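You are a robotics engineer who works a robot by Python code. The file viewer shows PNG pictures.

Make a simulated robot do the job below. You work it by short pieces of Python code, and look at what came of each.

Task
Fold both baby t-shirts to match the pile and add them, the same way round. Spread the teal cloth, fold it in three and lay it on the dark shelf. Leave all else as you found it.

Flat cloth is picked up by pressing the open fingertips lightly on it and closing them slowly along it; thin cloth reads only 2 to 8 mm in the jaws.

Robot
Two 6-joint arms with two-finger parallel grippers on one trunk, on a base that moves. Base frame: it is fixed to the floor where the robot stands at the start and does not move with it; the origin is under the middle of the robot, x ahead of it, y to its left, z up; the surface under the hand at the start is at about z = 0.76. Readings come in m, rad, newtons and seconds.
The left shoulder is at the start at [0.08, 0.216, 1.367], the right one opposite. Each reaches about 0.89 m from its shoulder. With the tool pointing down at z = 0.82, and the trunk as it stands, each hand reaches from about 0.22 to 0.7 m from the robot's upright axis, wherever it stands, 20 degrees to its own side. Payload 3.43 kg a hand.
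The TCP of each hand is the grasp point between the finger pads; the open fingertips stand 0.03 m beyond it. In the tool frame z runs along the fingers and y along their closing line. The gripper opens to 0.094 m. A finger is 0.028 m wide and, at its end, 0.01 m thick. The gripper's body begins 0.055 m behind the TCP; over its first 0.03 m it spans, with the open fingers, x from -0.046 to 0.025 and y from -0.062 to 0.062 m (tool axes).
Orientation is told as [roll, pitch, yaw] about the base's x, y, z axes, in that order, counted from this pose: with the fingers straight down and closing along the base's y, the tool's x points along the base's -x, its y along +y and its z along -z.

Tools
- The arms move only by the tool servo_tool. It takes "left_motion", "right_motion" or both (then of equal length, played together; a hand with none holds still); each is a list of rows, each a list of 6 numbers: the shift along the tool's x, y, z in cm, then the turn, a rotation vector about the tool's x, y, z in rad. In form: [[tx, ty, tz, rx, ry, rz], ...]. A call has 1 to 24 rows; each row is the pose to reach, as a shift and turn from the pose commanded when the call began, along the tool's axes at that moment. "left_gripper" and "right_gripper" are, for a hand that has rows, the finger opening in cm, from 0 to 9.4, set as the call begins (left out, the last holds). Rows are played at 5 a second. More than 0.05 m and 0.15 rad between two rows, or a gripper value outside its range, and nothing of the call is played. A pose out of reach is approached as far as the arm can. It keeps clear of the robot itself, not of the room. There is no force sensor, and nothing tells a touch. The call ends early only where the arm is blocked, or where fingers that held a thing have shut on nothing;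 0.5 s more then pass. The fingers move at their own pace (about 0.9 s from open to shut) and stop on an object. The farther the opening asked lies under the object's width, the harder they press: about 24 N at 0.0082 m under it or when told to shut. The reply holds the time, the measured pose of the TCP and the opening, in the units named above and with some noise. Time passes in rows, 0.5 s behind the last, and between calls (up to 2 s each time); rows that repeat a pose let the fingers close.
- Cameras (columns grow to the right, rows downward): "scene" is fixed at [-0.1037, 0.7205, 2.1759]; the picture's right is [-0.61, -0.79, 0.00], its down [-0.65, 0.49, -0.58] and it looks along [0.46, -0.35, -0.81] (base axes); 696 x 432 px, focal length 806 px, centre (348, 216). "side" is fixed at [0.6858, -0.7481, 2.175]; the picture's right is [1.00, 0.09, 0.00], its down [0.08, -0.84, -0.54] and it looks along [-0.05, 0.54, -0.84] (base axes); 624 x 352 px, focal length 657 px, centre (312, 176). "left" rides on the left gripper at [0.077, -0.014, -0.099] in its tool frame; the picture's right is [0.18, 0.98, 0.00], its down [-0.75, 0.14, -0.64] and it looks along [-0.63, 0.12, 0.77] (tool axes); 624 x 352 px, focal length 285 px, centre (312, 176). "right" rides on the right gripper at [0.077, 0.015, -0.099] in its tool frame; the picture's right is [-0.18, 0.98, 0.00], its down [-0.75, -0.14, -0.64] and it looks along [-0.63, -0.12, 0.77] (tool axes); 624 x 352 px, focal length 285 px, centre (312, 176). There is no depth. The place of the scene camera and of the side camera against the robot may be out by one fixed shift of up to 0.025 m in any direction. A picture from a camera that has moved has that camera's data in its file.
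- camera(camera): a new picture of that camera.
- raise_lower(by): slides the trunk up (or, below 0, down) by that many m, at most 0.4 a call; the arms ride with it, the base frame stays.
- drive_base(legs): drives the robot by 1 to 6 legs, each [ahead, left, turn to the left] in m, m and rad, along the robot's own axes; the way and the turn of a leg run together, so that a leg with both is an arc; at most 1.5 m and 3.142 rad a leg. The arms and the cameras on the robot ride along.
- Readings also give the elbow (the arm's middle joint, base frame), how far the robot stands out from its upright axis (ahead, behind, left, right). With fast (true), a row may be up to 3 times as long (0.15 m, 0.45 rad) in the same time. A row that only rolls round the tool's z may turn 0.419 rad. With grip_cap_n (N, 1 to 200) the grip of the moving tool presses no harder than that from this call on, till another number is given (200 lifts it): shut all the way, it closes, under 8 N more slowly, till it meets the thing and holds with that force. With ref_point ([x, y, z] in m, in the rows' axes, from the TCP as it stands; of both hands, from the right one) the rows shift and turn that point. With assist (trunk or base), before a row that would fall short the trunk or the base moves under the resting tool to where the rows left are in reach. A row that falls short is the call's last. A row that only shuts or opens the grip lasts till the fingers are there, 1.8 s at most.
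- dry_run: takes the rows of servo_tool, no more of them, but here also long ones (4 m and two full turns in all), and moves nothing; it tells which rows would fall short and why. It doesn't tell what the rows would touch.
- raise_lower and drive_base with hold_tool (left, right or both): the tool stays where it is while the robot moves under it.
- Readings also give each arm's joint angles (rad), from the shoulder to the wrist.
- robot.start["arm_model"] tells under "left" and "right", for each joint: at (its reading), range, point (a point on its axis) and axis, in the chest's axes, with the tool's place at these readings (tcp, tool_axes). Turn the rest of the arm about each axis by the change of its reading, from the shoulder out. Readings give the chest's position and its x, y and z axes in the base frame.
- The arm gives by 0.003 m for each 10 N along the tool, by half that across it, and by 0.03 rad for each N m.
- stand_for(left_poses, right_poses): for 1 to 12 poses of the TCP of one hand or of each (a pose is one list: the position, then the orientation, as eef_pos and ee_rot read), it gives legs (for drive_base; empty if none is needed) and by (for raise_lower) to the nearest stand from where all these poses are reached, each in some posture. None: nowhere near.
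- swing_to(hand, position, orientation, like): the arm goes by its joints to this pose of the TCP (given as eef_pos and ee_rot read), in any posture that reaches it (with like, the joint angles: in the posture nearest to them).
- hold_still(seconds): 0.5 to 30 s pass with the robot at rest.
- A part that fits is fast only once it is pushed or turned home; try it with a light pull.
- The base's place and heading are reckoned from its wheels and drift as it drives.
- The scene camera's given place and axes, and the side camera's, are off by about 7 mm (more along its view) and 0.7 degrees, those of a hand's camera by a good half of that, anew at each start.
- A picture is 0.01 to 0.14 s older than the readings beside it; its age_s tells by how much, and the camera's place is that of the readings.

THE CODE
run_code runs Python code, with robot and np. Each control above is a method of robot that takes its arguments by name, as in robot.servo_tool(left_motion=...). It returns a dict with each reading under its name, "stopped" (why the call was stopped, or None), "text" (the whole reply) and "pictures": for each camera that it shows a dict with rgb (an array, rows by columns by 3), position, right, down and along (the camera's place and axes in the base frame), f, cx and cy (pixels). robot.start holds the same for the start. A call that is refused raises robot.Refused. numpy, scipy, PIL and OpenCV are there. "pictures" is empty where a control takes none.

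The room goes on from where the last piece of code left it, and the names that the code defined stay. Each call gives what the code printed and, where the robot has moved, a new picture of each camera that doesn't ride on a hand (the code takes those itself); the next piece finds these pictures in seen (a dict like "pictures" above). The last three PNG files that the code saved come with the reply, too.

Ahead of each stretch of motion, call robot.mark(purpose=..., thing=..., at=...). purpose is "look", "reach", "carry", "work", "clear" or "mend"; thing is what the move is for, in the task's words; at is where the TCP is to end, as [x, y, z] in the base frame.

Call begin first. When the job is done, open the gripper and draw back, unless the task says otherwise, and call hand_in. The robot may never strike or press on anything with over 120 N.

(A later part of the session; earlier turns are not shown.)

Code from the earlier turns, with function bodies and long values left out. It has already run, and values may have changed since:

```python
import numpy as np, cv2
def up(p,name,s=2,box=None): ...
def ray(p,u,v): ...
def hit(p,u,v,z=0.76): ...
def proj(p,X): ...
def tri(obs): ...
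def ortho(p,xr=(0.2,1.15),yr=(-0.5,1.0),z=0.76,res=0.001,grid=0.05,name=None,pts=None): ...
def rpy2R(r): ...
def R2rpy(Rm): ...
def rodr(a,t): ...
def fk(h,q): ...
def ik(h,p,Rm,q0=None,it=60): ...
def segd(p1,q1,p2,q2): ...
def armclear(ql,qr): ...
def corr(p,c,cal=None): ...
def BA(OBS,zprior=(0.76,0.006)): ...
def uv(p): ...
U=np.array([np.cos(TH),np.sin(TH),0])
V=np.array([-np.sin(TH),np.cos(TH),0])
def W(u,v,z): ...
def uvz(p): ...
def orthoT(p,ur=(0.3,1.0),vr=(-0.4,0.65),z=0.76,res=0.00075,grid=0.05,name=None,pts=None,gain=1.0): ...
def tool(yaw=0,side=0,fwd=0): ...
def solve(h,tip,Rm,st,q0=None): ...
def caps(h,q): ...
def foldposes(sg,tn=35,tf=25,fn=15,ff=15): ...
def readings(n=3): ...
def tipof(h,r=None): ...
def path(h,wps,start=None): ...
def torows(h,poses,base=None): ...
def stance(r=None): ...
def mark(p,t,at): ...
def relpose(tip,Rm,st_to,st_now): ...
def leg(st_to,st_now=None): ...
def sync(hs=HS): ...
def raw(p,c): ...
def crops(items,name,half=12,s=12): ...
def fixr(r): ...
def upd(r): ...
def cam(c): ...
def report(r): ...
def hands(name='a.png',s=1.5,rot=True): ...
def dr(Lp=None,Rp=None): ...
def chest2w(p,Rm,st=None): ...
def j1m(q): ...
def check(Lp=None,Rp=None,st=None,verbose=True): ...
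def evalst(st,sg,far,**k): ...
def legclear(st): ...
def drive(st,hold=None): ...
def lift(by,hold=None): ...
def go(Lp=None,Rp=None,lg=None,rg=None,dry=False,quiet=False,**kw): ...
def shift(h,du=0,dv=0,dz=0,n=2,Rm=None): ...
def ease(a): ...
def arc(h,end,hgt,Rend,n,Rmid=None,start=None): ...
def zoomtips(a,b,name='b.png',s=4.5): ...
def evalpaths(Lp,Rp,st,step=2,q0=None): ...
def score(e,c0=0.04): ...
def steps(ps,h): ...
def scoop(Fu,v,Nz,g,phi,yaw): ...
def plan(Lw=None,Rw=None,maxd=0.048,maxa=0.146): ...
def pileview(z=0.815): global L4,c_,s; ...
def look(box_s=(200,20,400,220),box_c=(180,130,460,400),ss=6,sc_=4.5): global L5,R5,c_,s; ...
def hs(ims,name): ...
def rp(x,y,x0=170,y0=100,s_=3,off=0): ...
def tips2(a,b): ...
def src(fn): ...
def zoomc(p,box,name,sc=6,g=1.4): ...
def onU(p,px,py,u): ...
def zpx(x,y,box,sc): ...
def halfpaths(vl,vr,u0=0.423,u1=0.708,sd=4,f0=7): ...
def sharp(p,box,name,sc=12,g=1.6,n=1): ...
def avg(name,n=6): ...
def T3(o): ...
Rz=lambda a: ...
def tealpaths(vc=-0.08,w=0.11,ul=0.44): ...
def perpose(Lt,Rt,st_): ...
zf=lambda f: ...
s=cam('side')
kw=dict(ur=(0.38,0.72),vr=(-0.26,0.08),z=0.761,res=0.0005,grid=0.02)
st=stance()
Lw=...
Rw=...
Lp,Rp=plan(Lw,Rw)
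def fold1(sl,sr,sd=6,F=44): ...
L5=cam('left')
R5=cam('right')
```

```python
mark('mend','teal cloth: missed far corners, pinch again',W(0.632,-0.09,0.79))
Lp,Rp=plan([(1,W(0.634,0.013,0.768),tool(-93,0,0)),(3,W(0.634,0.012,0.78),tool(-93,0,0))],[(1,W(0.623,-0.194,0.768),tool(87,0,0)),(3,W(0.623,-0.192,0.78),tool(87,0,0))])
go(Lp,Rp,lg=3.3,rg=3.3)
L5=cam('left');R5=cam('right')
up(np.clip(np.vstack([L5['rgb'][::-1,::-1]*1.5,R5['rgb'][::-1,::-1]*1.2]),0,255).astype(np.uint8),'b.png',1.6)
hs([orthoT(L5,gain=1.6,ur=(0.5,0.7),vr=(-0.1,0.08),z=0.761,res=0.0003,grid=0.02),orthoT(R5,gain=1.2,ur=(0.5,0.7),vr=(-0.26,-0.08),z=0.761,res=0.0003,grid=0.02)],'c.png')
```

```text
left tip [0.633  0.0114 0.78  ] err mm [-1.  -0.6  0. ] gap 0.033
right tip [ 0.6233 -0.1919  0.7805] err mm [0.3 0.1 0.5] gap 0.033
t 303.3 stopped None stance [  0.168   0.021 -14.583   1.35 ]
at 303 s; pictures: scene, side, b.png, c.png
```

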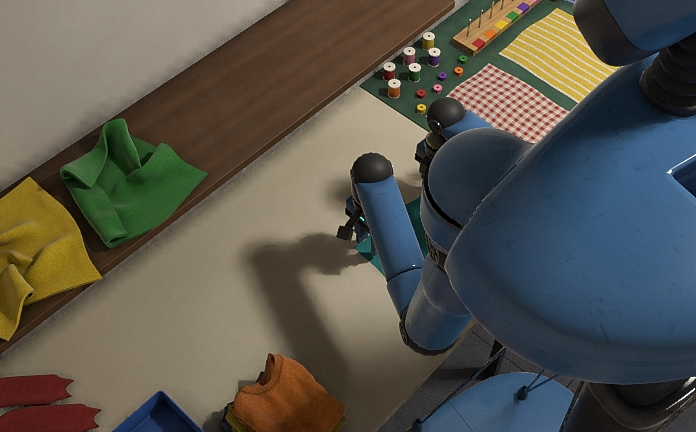

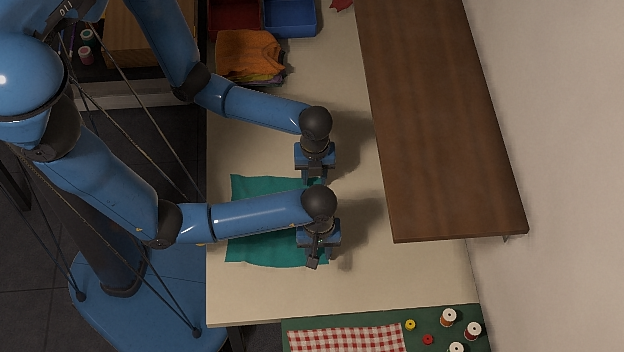

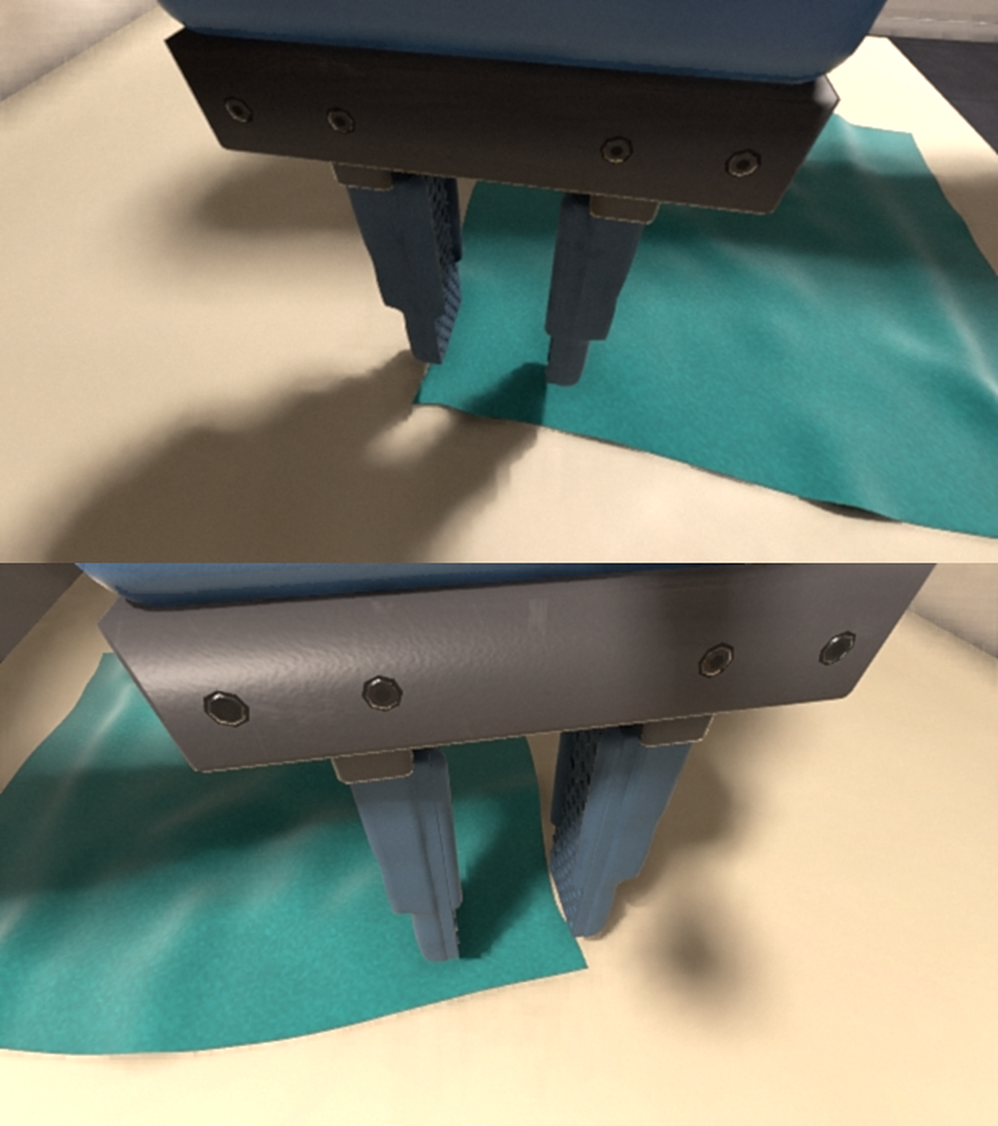

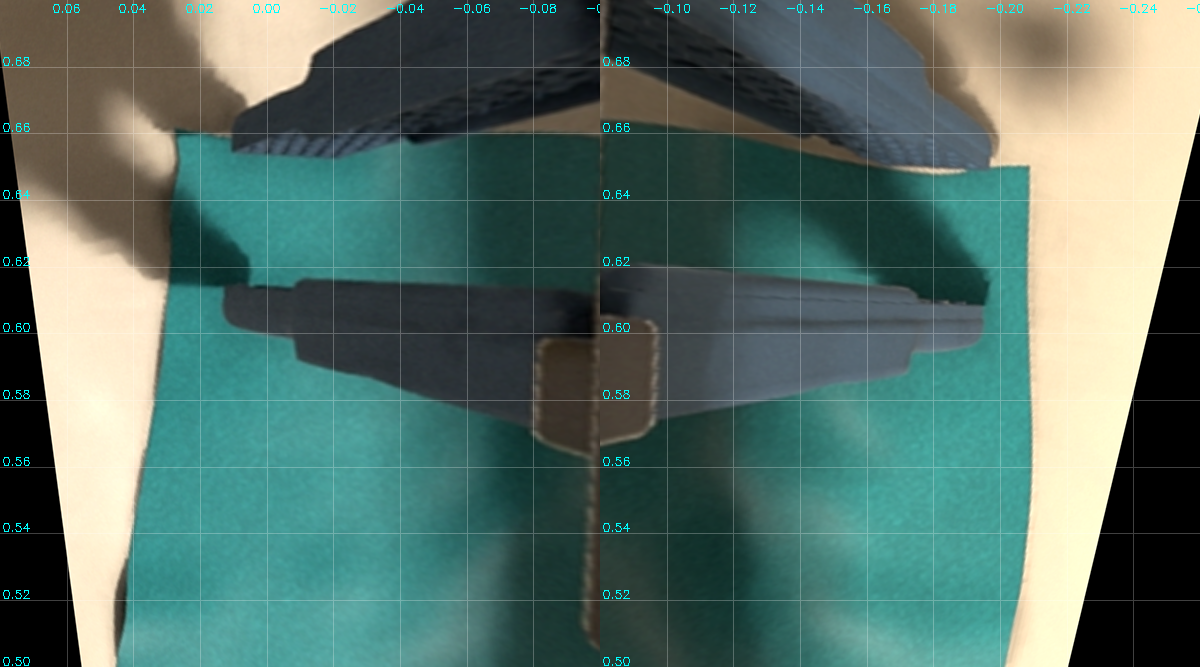

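```python
Lp,Rp=plan([(3,W(0.633,0.010,0.7583),tool(-93,0,0))],[(3,W(0.623,-0.191,0.7578),tool(87,0,0))])
r=go(Lp,Rp)
for h in ('left','right'):
    Rm=rpy2R(r[h+'_ee_rot']);print(h,'tilt fwd %.2f side %.2f'%(np.degrees(Rm[:,2]@U),-np.degrees(Rm[:,2]@V)))
r=go(shift('left',0,0,0,1),shift('right',0,0,0,1),lg=2.0,rg=2.0)
for h in ('left','right'):
    Rm=rpy2R(r[h+'_ee_rot']);print(h,'tilt fwd %.2f side %.2f'%(np.degrees(Rm[:,2]@U),-np.degrees(Rm[:,2]@V)))
L5=cam('left');R5=cam('right')
zoomc(L5,(190,150,430,320),'a.png',4,1.8);zoomc(R5,(190,150,430,320),'b.png',4,1.3)
```

```text
left tip [0.6327 0.0094 0.7614] err mm [-0.3 -0.6  3.1] gap 0.033
right tip [ 0.6231 -0.1912  0.761 ] err mm [ 0.1 -0.2  3.2] gap 0.033
t 304.4 stopped None stance [  0.166   0.021 -14.583   1.351]
left tilt fwd -0.11 side -0.12
right tilt fwd 0.29 side 0.01
left tip [0.6327 0.0092 0.7614] err mm [-0.3 -0.8  3.1] gap 0.0195
right tip [ 0.6232 -0.1911  0.7609] err mm [ 0.2 -0.1  3.1] gap 0.0195
t 305.5 stopped None stance [  0.167   0.021 -14.589   1.35 ]
left tilt fwd 0.01 side -0.11
right tilt fwd 0.16 side 0.24
at 306 s; pictures: scene, side, a.png, b.png
```

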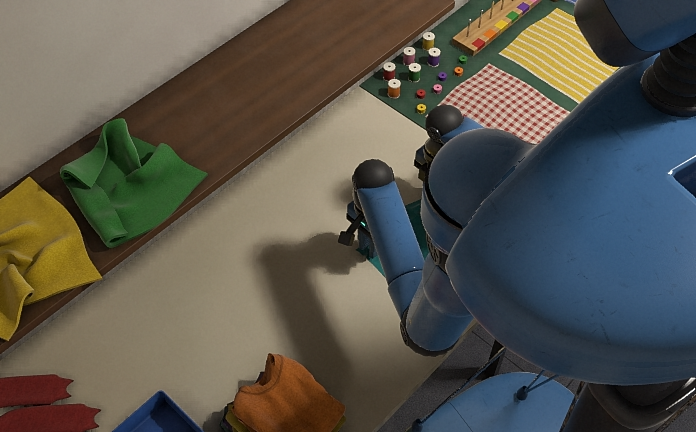

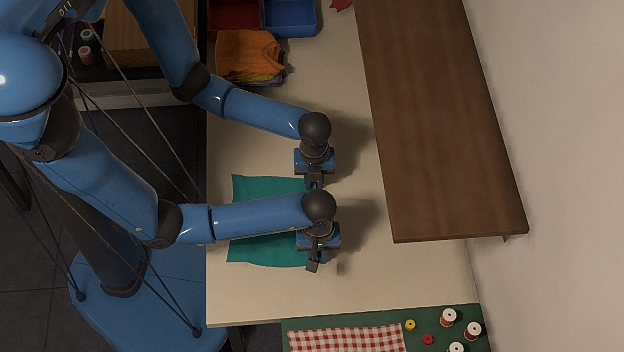

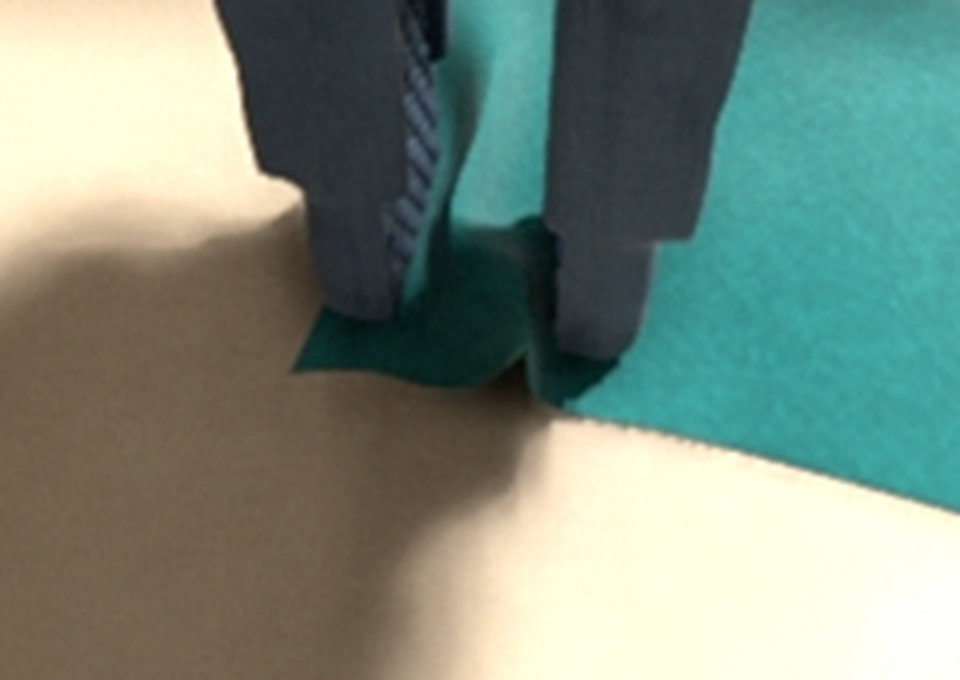

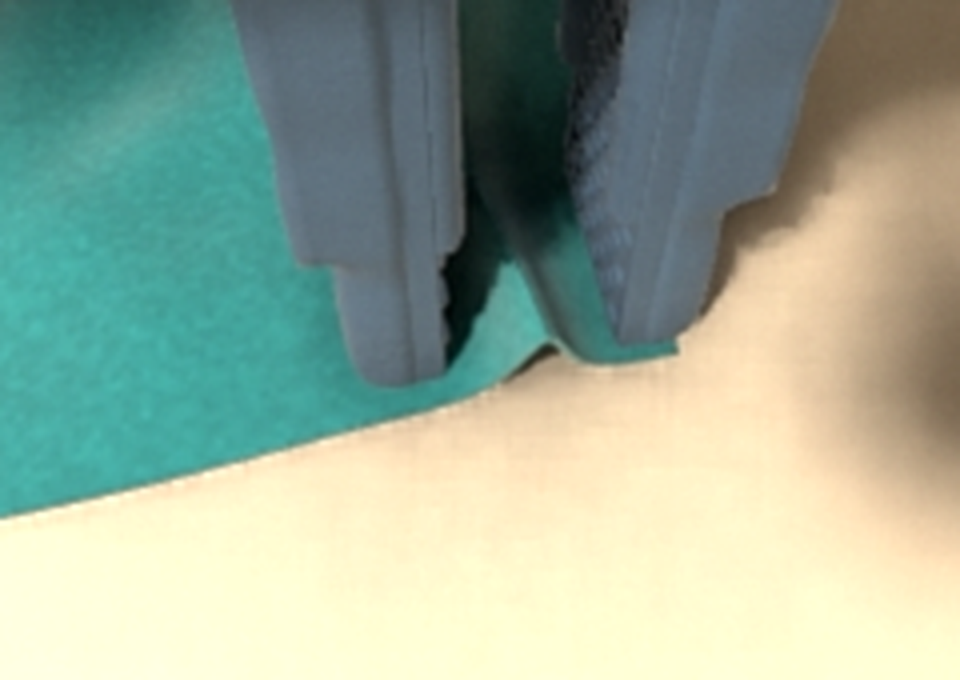

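```python
r=go(shift('left',0,0,0.0005,1),shift('right',0,0,0.0005,1),lg=0,rg=0)
L5=cam('left');R5=cam('right');s=cam('side')
up(np.clip(np.vstack([L5['rgb'][::-1,::-1]*1.5,R5['rgb'][::-1,::-1]*1.2]),0,255).astype(np.uint8),'b.png',1.6)
hs([orthoT(s,ur=(0.35,0.75),vr=(-0.3,0.15),z=0.762,res=0.0005,gain=1.3)],'a.png')
```

```text
left tip [0.6327 0.0088 0.7614] err mm [-0.3 -1.2  2.6] gap 0.0022
right tip [ 0.6234 -0.1908  0.7609] err mm [0.4 0.2 2.6] gap 0.0022
t 310.7 stopped None stance [  0.167   0.021 -14.583   1.35 ]
at 311 s; pictures: scene, side, b.png, a.png
```

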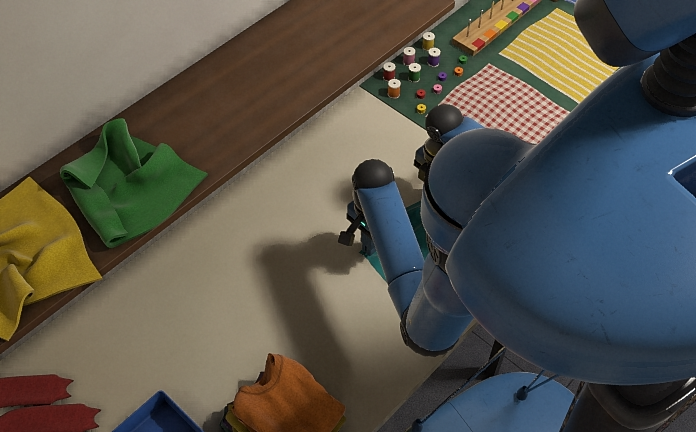

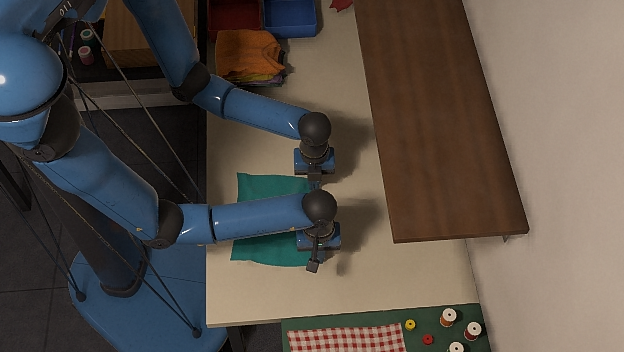

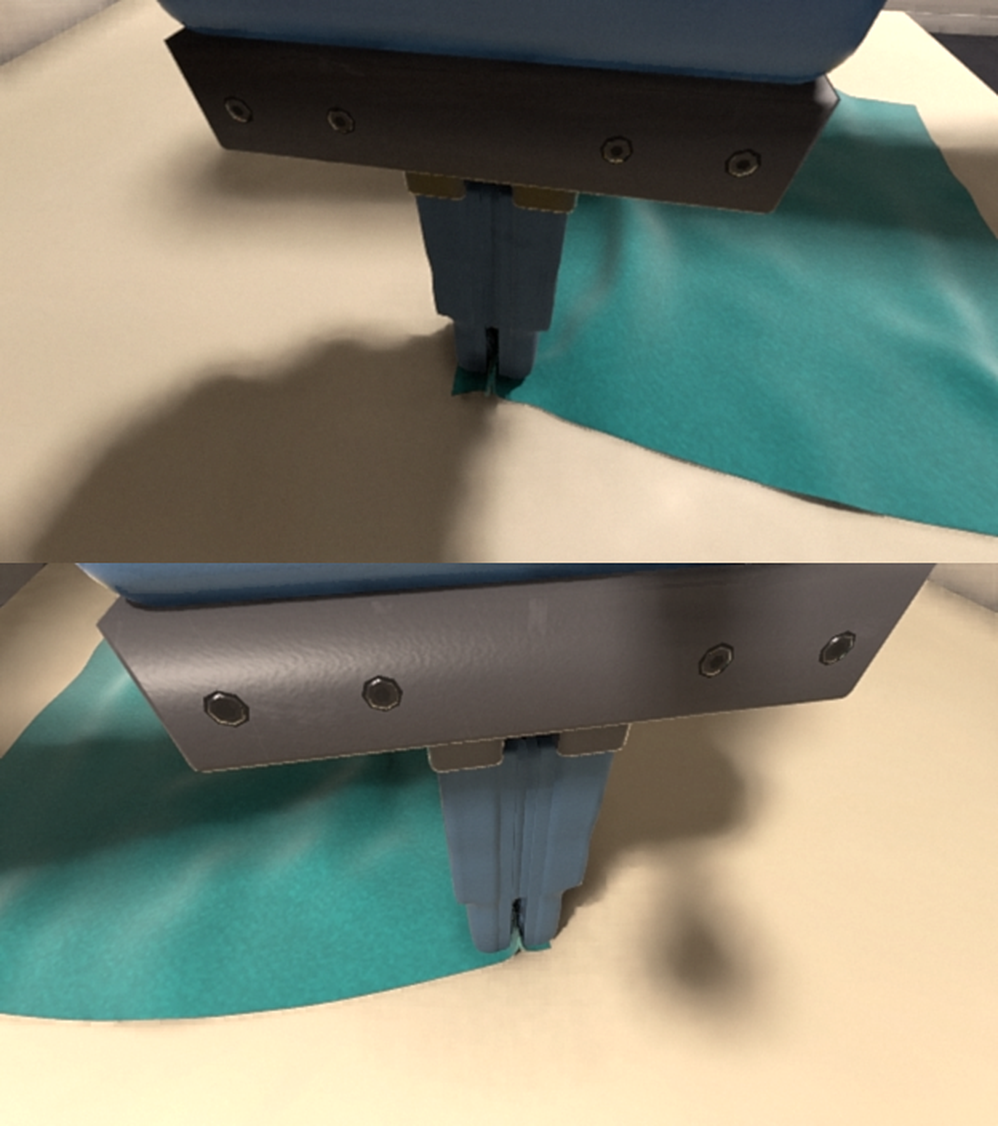

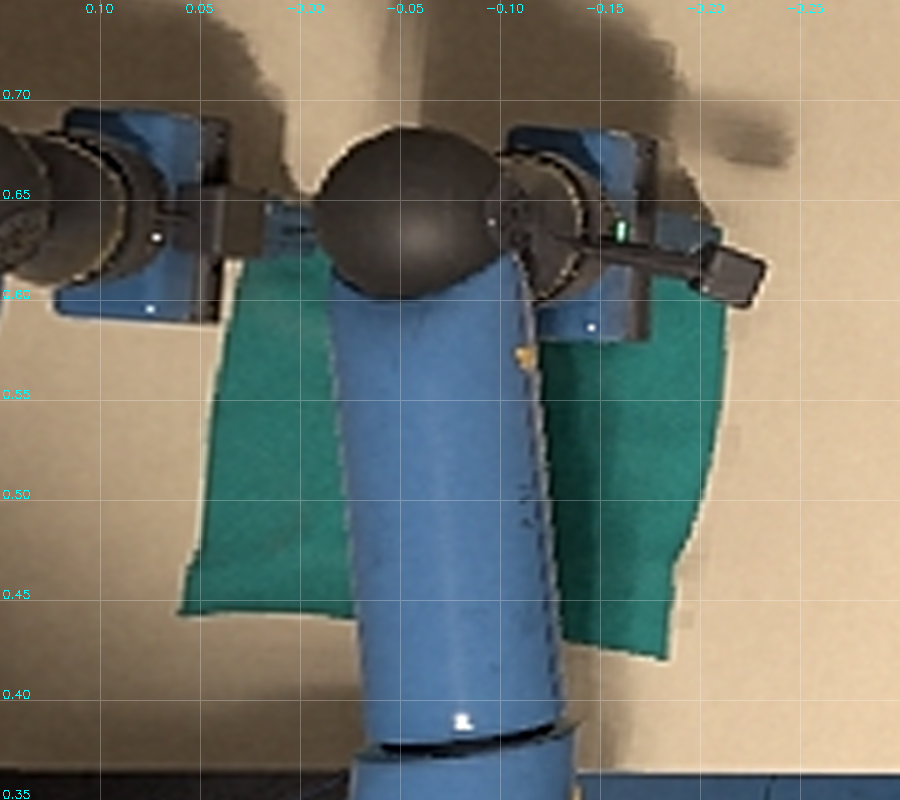

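```python
st=stance()
w=[(3,0.10,0.79,0.36),(6,0.42,0.812,0.75),(9,0.92,0.80,0.97),(12,1,0.778,1)]
Lw=[(r_,W(0.633-0.063*a,0.010+0.009*a,z),Rz(-6*k)@tool(-93+3*k,0,47*k)) for r_,a,z,k in w]
Rw=[(r_,W(0.623-0.070*a,-0.191+0.003*a,z),Rz(-6*k)@tool(87+3*k,0,47*k)) for r_,a,z,k in w]
Lp,Rp=plan(Lw,Rw);print(len(Lp),evalpaths(Lp,Rp,st,1))
mark('work','teal cloth: fold the far third over',W(0.54,-0.085,0.80))
go(Lp,Rp)
L5=cam('left');R5=cam('right');s=cam('side')
up(np.clip(np.vstack([L5['rgb'][::-1,::-1]*1.5,R5['rgb'][::-1,::-1]*1.2]),0,255).astype(np.uint8),'b.png',2)
hs([orthoT(s,ur=(0.35,0.75),vr=(-0.3,0.15),z=0.765,res=0.0005,gain=1.3)],'a.png')
```

```text
12 (0.105, 0.262, 1.506, 1.668, 0.129)
left tip [0.5693 0.0177 0.7782] err mm [-0.7 -1.3  0.2] gap 0.0022
right tip [ 0.5532 -0.1874  0.7786] err mm [0.2 0.6 0.6] gap 0.0022
t 313.5 stopped None stance [  0.168   0.021 -14.583   1.35 ]
at 314 s; pictures: scene, side, b.png, a.png
```

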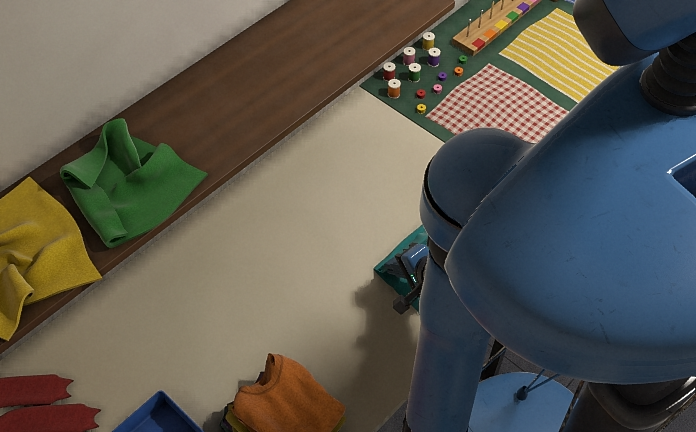

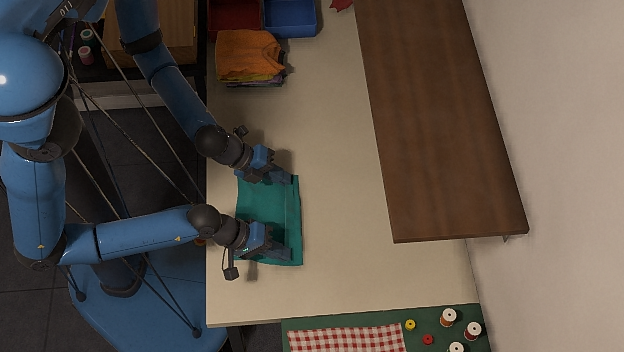

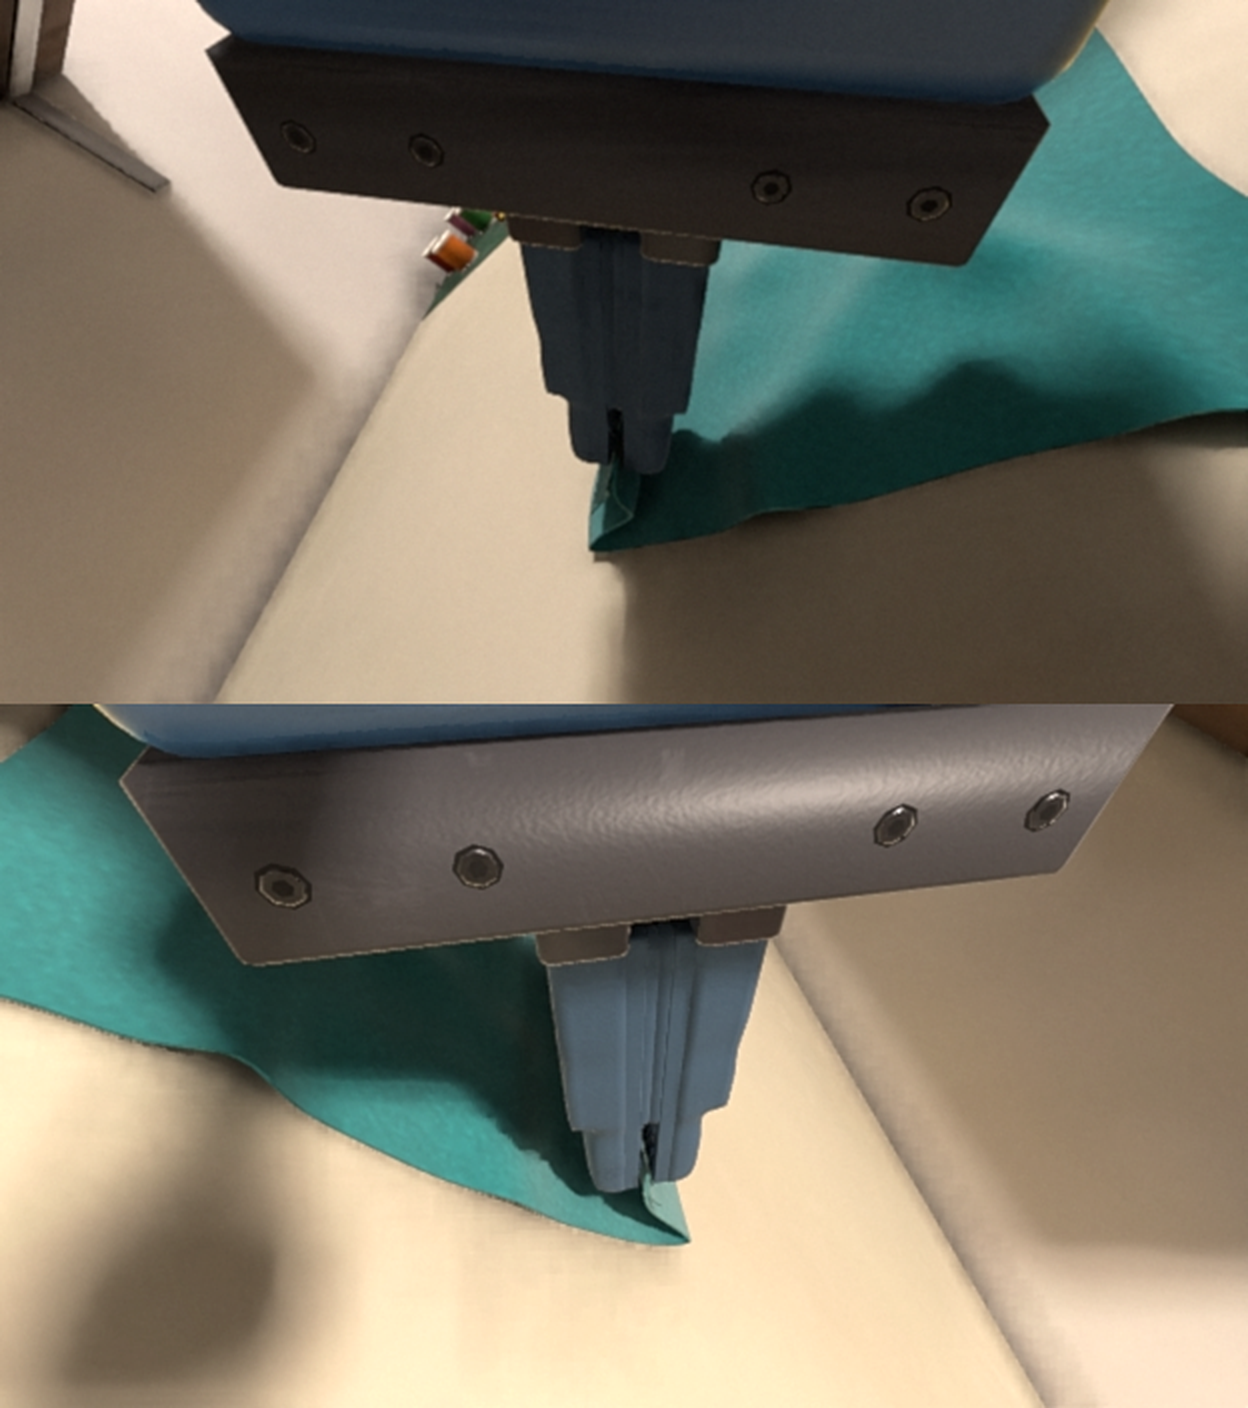

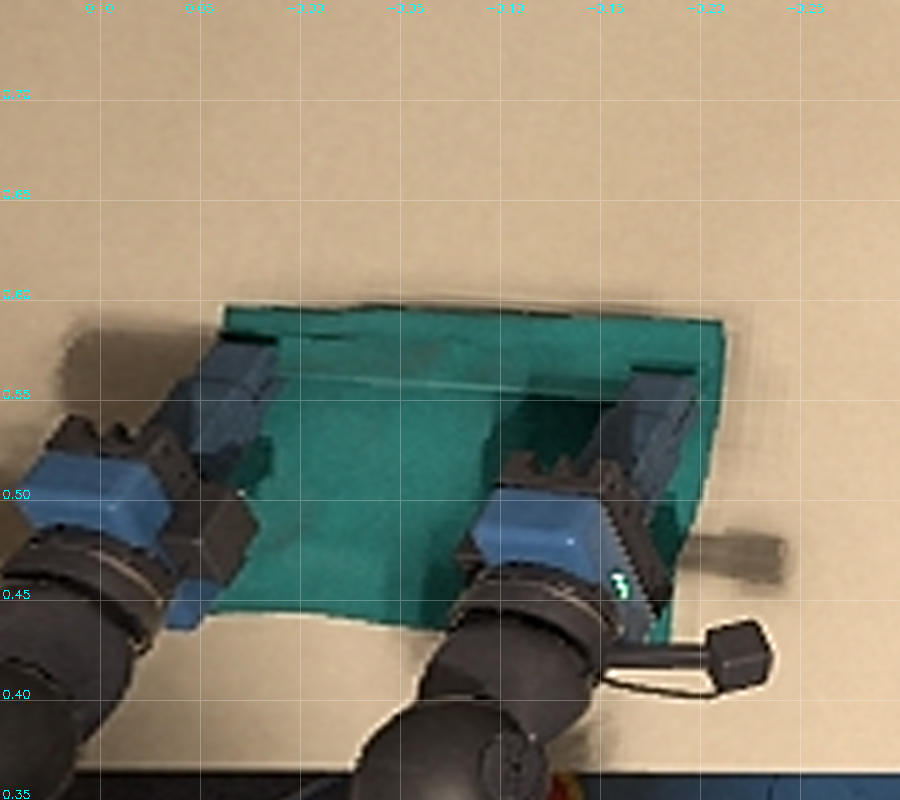

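```python
zoomc(L5,(250,190,390,300),'a.png',8,2.0);zoomc(R5,(260,190,400,300),'b.png',8,1.3)
sa=avg('side',3);sharp(sa,(225,165,315,275),'c.png',10,1.8)
```

```text
at 314 s; pictures: a.png, b.png, c.png
```

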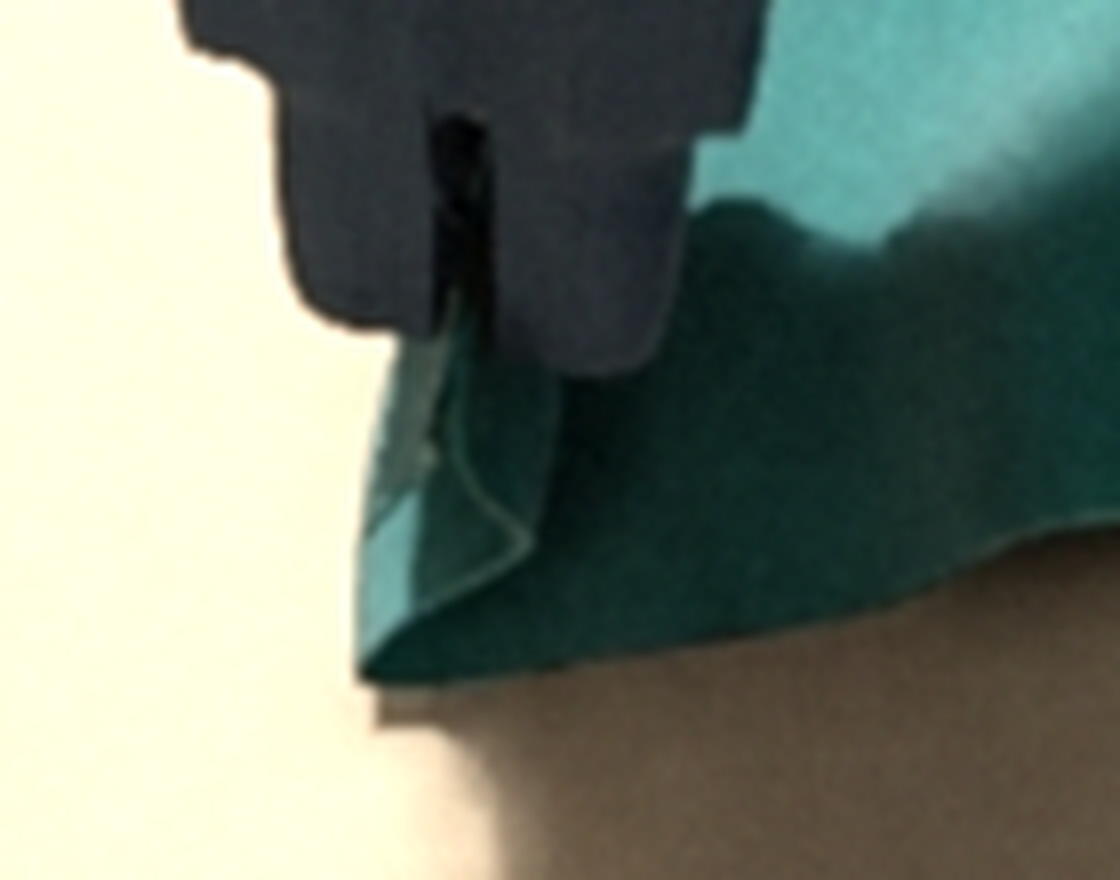

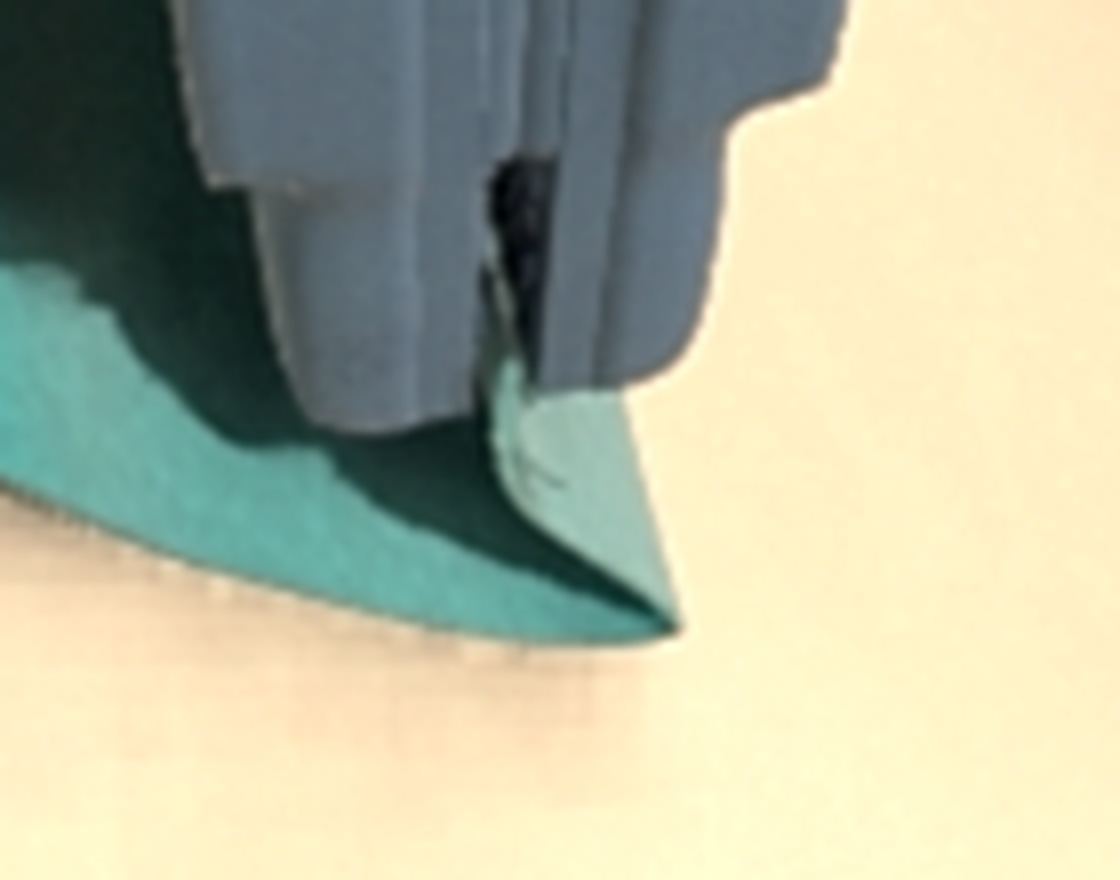

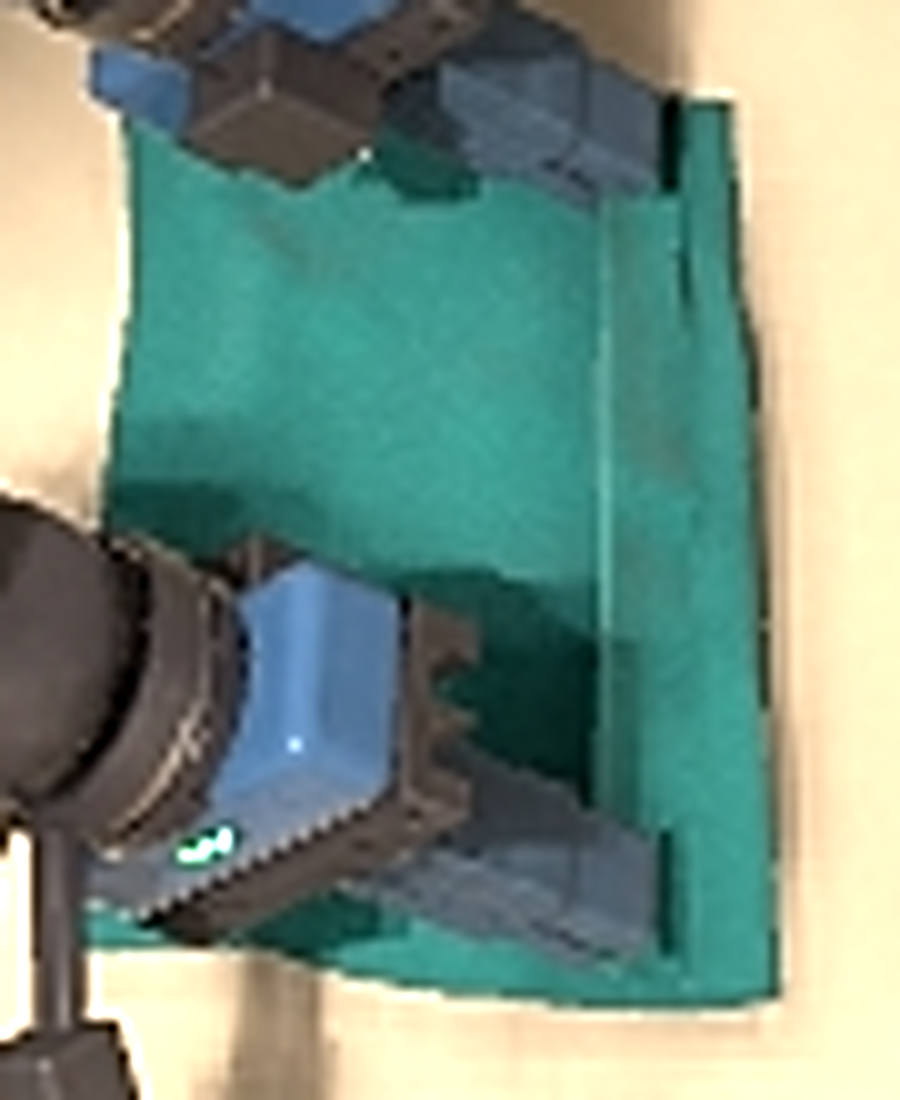

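```python
st=stance()
w=[(2,0.001,0.787,38),(6,0.004,0.781,8)]
Lw=[(r_,W(0.570+du,0.019,z),Rz(-6)@tool(-90,0,f)) for r_,du,z,f in w]
Rw=[(r_,W(0.553+du+0.003,-0.188,z),Rz(-6)@tool(90,0,f)) for r_,du,z,f in w]
Lp,Rp=plan(Lw,Rw);print(len(Lp),evalpaths(Lp,Rp,st,1))
mark('clear','teal cloth: let go of the flap',W(0.56,-0.085,0.81))
go(Lp,Rp,lg=4.6,rg=4.6)
L5=cam('left');R5=cam('right')
zoomc(L5,(190,150,430,320),'a.png',5,1.8);zoomc(R5,(200,150,440,320),'b.png',5,1.3)
sa=avg('side',2);sharp(sa,(225,165,325,275),'c.png',9,1.8)
```

```text
8 (0.111, 0.281, 1.821, 1.653, 0.185)
left tip [0.5736 0.0185 0.7814] err mm [-0.4 -0.5  0.4] gap 0.0462
right tip [ 0.5599 -0.1883  0.7813] err mm [-0.1 -0.3  0.3] gap 0.0465
t 315.6 stopped None stance [  0.168   0.021 -14.583   1.35 ]
at 316 s; pictures: scene, side, a.png, b.png, c.png
```

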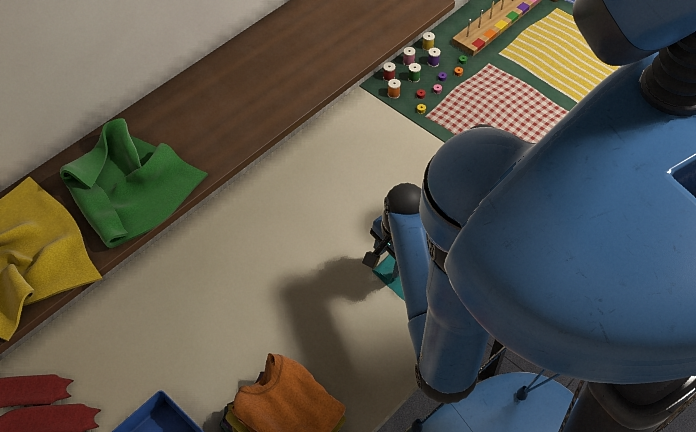

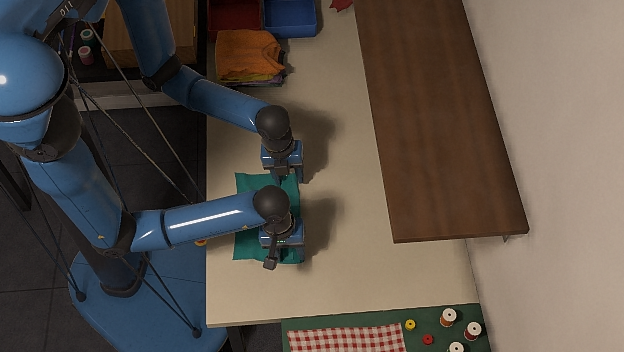

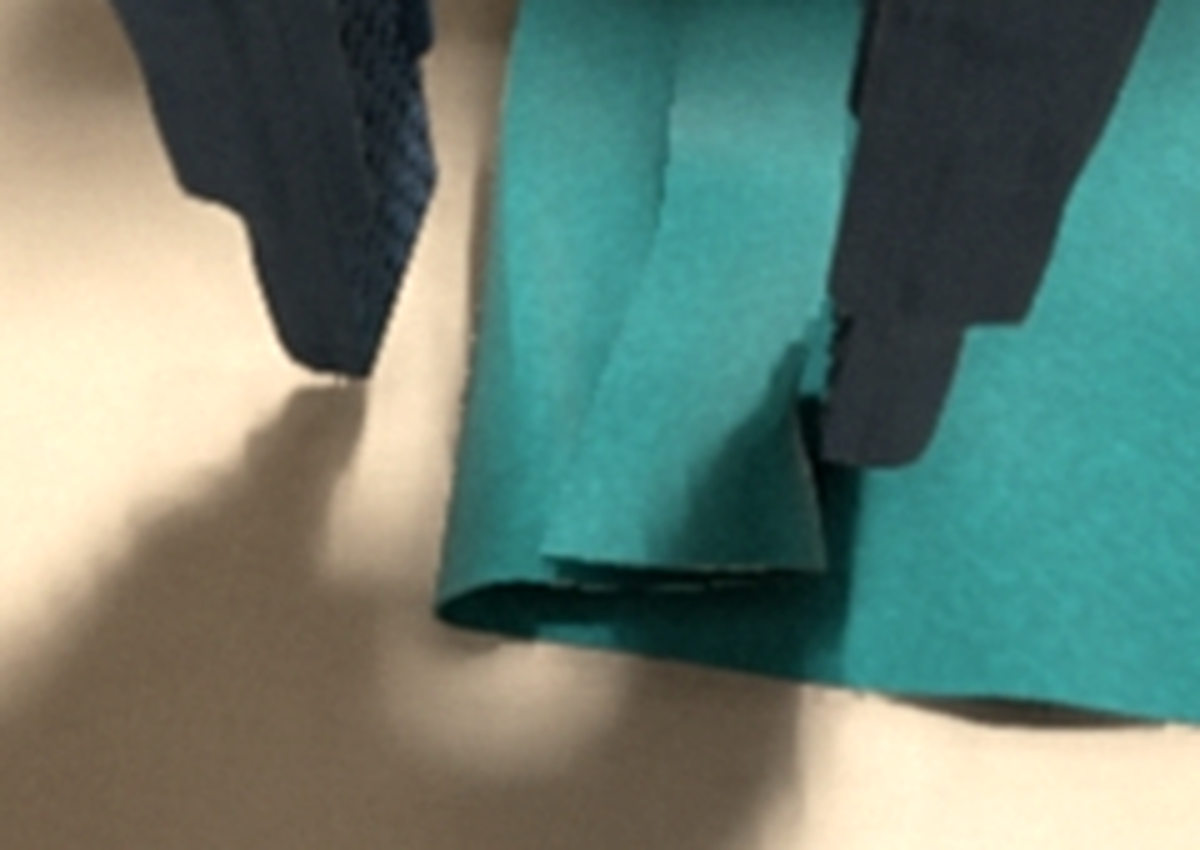

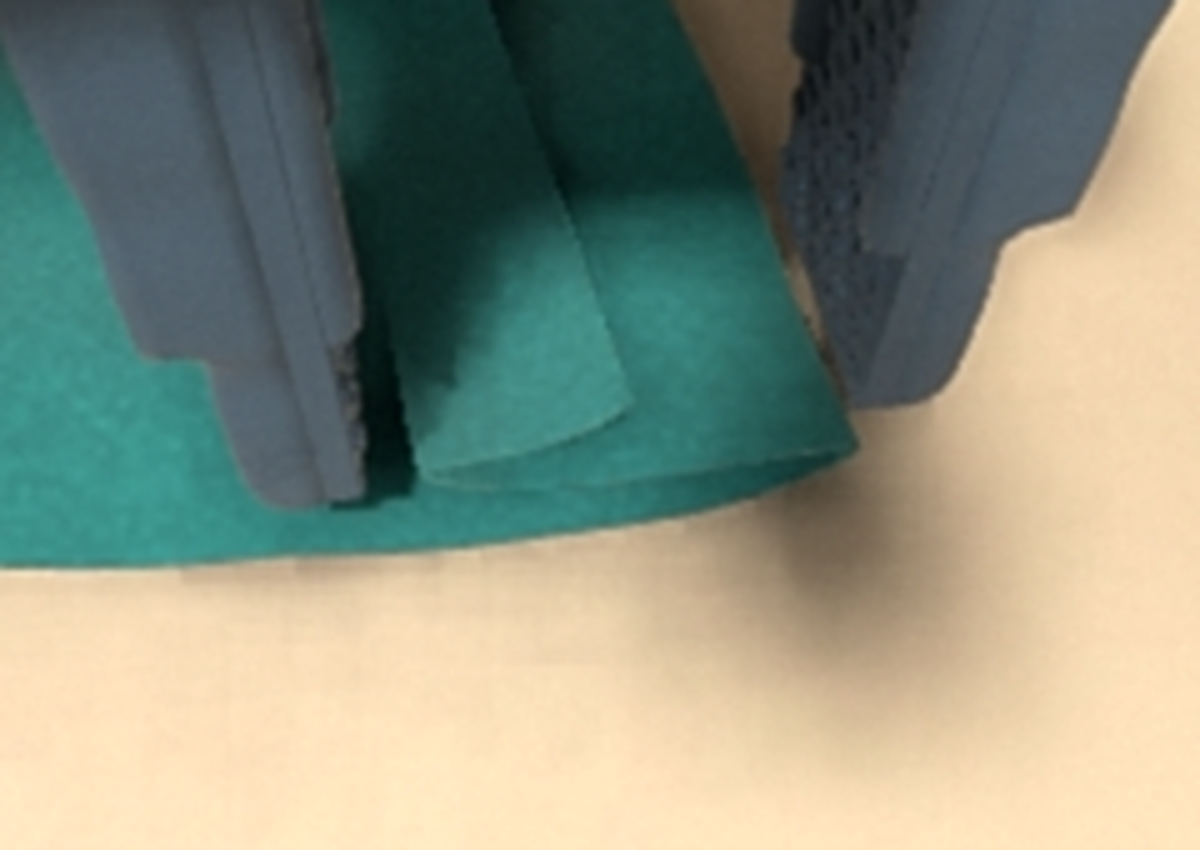

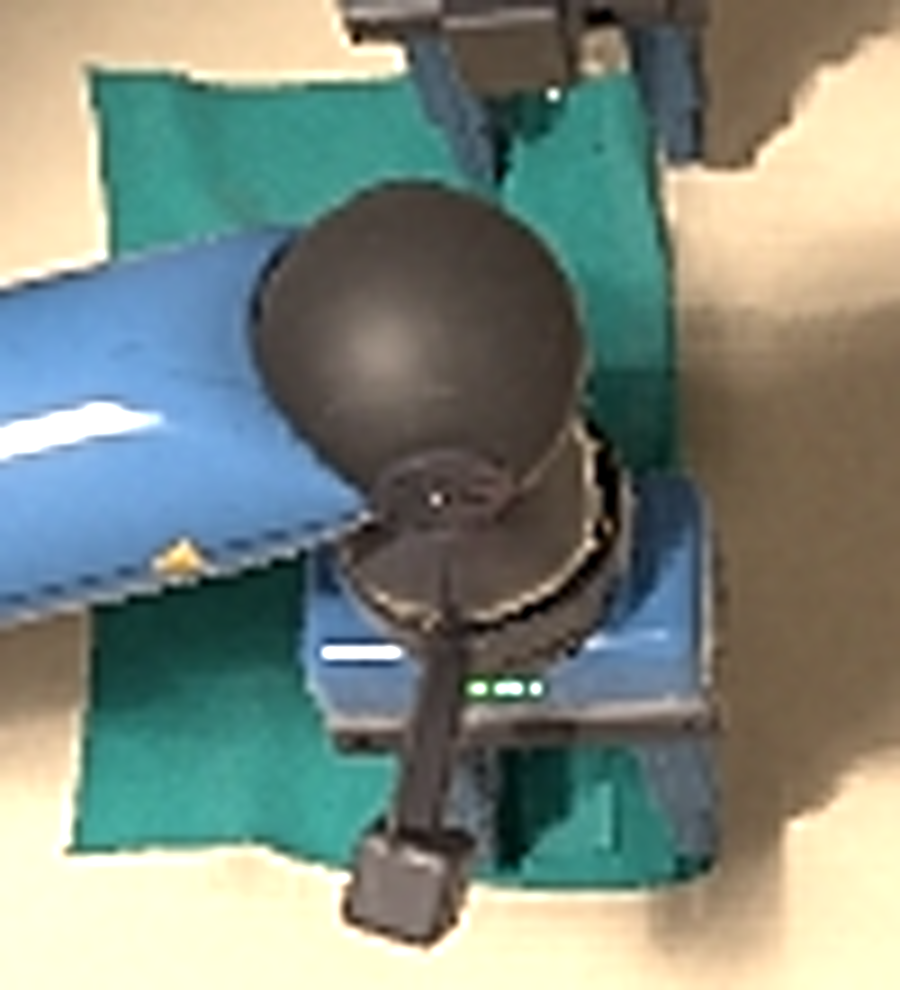

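```python
bl=(190,150,430,320);br=(200,150,440,320)
for nm,(x,y),z in [('L apex',(437,610),0.765),('L edge',(543,553),0.775),('L crease',(825,568),0.770),('L edge in',(610,350),0.774),('L crease in',(800,400),0.771),('L apex in',(470,350),0.767),('L bottom',(860,693),0.761)]:
    print(nm,uvz(hit(L5,*zpx(x,y,bl,5),z)).round(4),onU(L5,*zpx(x,y,bl,5),0.57))
for nm,(x,y),z in [('R apex',(858,447),0.765),('R edge',(632,405),0.776),('R crease',(418,472),0.766),('R edge in',(560,185),0.774),('R crease in',(395,340),0.766),('R apex in',(760,200),0.766),('R bottom',(420,550),0.761)]:
    print(nm,uvz(hit(R5,*zpx(x,y,br,5),z)).round(4))
def onV(p,px,py,v):
    d=p['along']+p['right']*(px-p['cx'])/p['f']+p['down']*(py-p['cy'])/p['f']
    t=(v-p['position']@V)/(d@V);return np.round(uvz(p['position']+t*d),4)
print('on side planes')
for nm,(x,y) in [('L apex',(437,610)),('L top',(530,582)),('L edge',(543,553)),('L crease',(825,568))]: print(nm,onV(L5,*zpx(x,y,bl,5),0.040))
for nm,(x,y) in [('R apex',(858,447)),('R mid',(640,480)),('R edge',(632,405)),('R crease',(418,472))]: print(nm,onV(R5,*zpx(x,y,br,5),-0.205))
```

```text
L apex [0.5918 0.0439 0.765 ] [0.57   0.0743 0.8405]
L edge [0.5786 0.0417 0.775 ] [0.57   0.0597 0.8153]
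L crease [0.5499 0.0405 0.77  ] [ 0.57   -1.7284 -3.247 ]
L edge in [0.5737 0.0167 0.774 ] [0.57   0.0296 0.7947]
L crease in [0.5522 0.0214 0.771 ] [ 0.57   -0.4603 -0.0619]
L apex in [0.5922 0.0122 0.767 ] [0.57   0.0593 0.8422]
L bottom [0.5467 0.05   0.761 ] [0.57   0.5454 2.1693]
R apex [ 0.5949 -0.1999  0.765 ]
R edge [ 0.5671 -0.1949  0.776 ]
R crease [ 0.5455 -0.1926  0.766 ]
R edge in [ 0.5689 -0.1638  0.774 ]
R crease in [ 0.5466 -0.1761  0.766 ]
R apex in [ 0.5967 -0.165   0.766 ]
R bottom [ 0.5445 -0.1989  0.761 ]
on side planes
L apex [0.5946 0.04   0.7552]
L top [0.5821 0.04   0.7637]
L edge [0.5794 0.04   0.7712]
L crease [0.5499 0.04   0.7688]
R apex [ 0.5887 -0.205   0.7767]
R mid [ 0.5637 -0.205   0.7801]
R edge [ 0.5599 -0.205   0.7959]
R crease [ 0.5409 -0.205   0.7914]
at 316 s; pictures: none, as the robot has not moved
```

```python
st=stance()
Lw=[(2,W(0.561,0.019,0.779),Rz(-2)@tool(-90,0,0)),(4,W(0.560,0.019,0.7635),Rz(-2)@tool(-90,0,0))]
Rw=[(2,W(0.552,-0.183,0.779),Rz(-2)@tool(90,0,0)),(4,W(0.551,-0.183,0.763),Rz(-2)@tool(90,0,0))]
Lp,Rp=plan(Lw,Rw);print(len(Lp),evalpaths(Lp,Rp,st,1))
mark('mend','teal cloth: turn out the doubled edge of the flap',W(0.49,-0.082,0.795))
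go(Lp,Rp)
L5=cam('left');R5=cam('right')
zoomc(L5,(190,150,430,320),'a.png',5,1.8);zoomc(R5,(200,150,440,320),'b.png',5,1.3)
```

```text
4 (0.106, 0.655, 1.704, 1.774, 0.167)
left tip [0.5596 0.0185 0.7637] err mm [-0.4 -0.5  0.2] gap 0.0462
right tip [ 0.5516 -0.1833  0.7637] err mm [ 0.6 -0.3  0.7] gap 0.0465
t 316.9 stopped None stance [  0.168   0.021 -14.583   1.35 ]
at 317 s; pictures: scene, side, a.png, b.png
```

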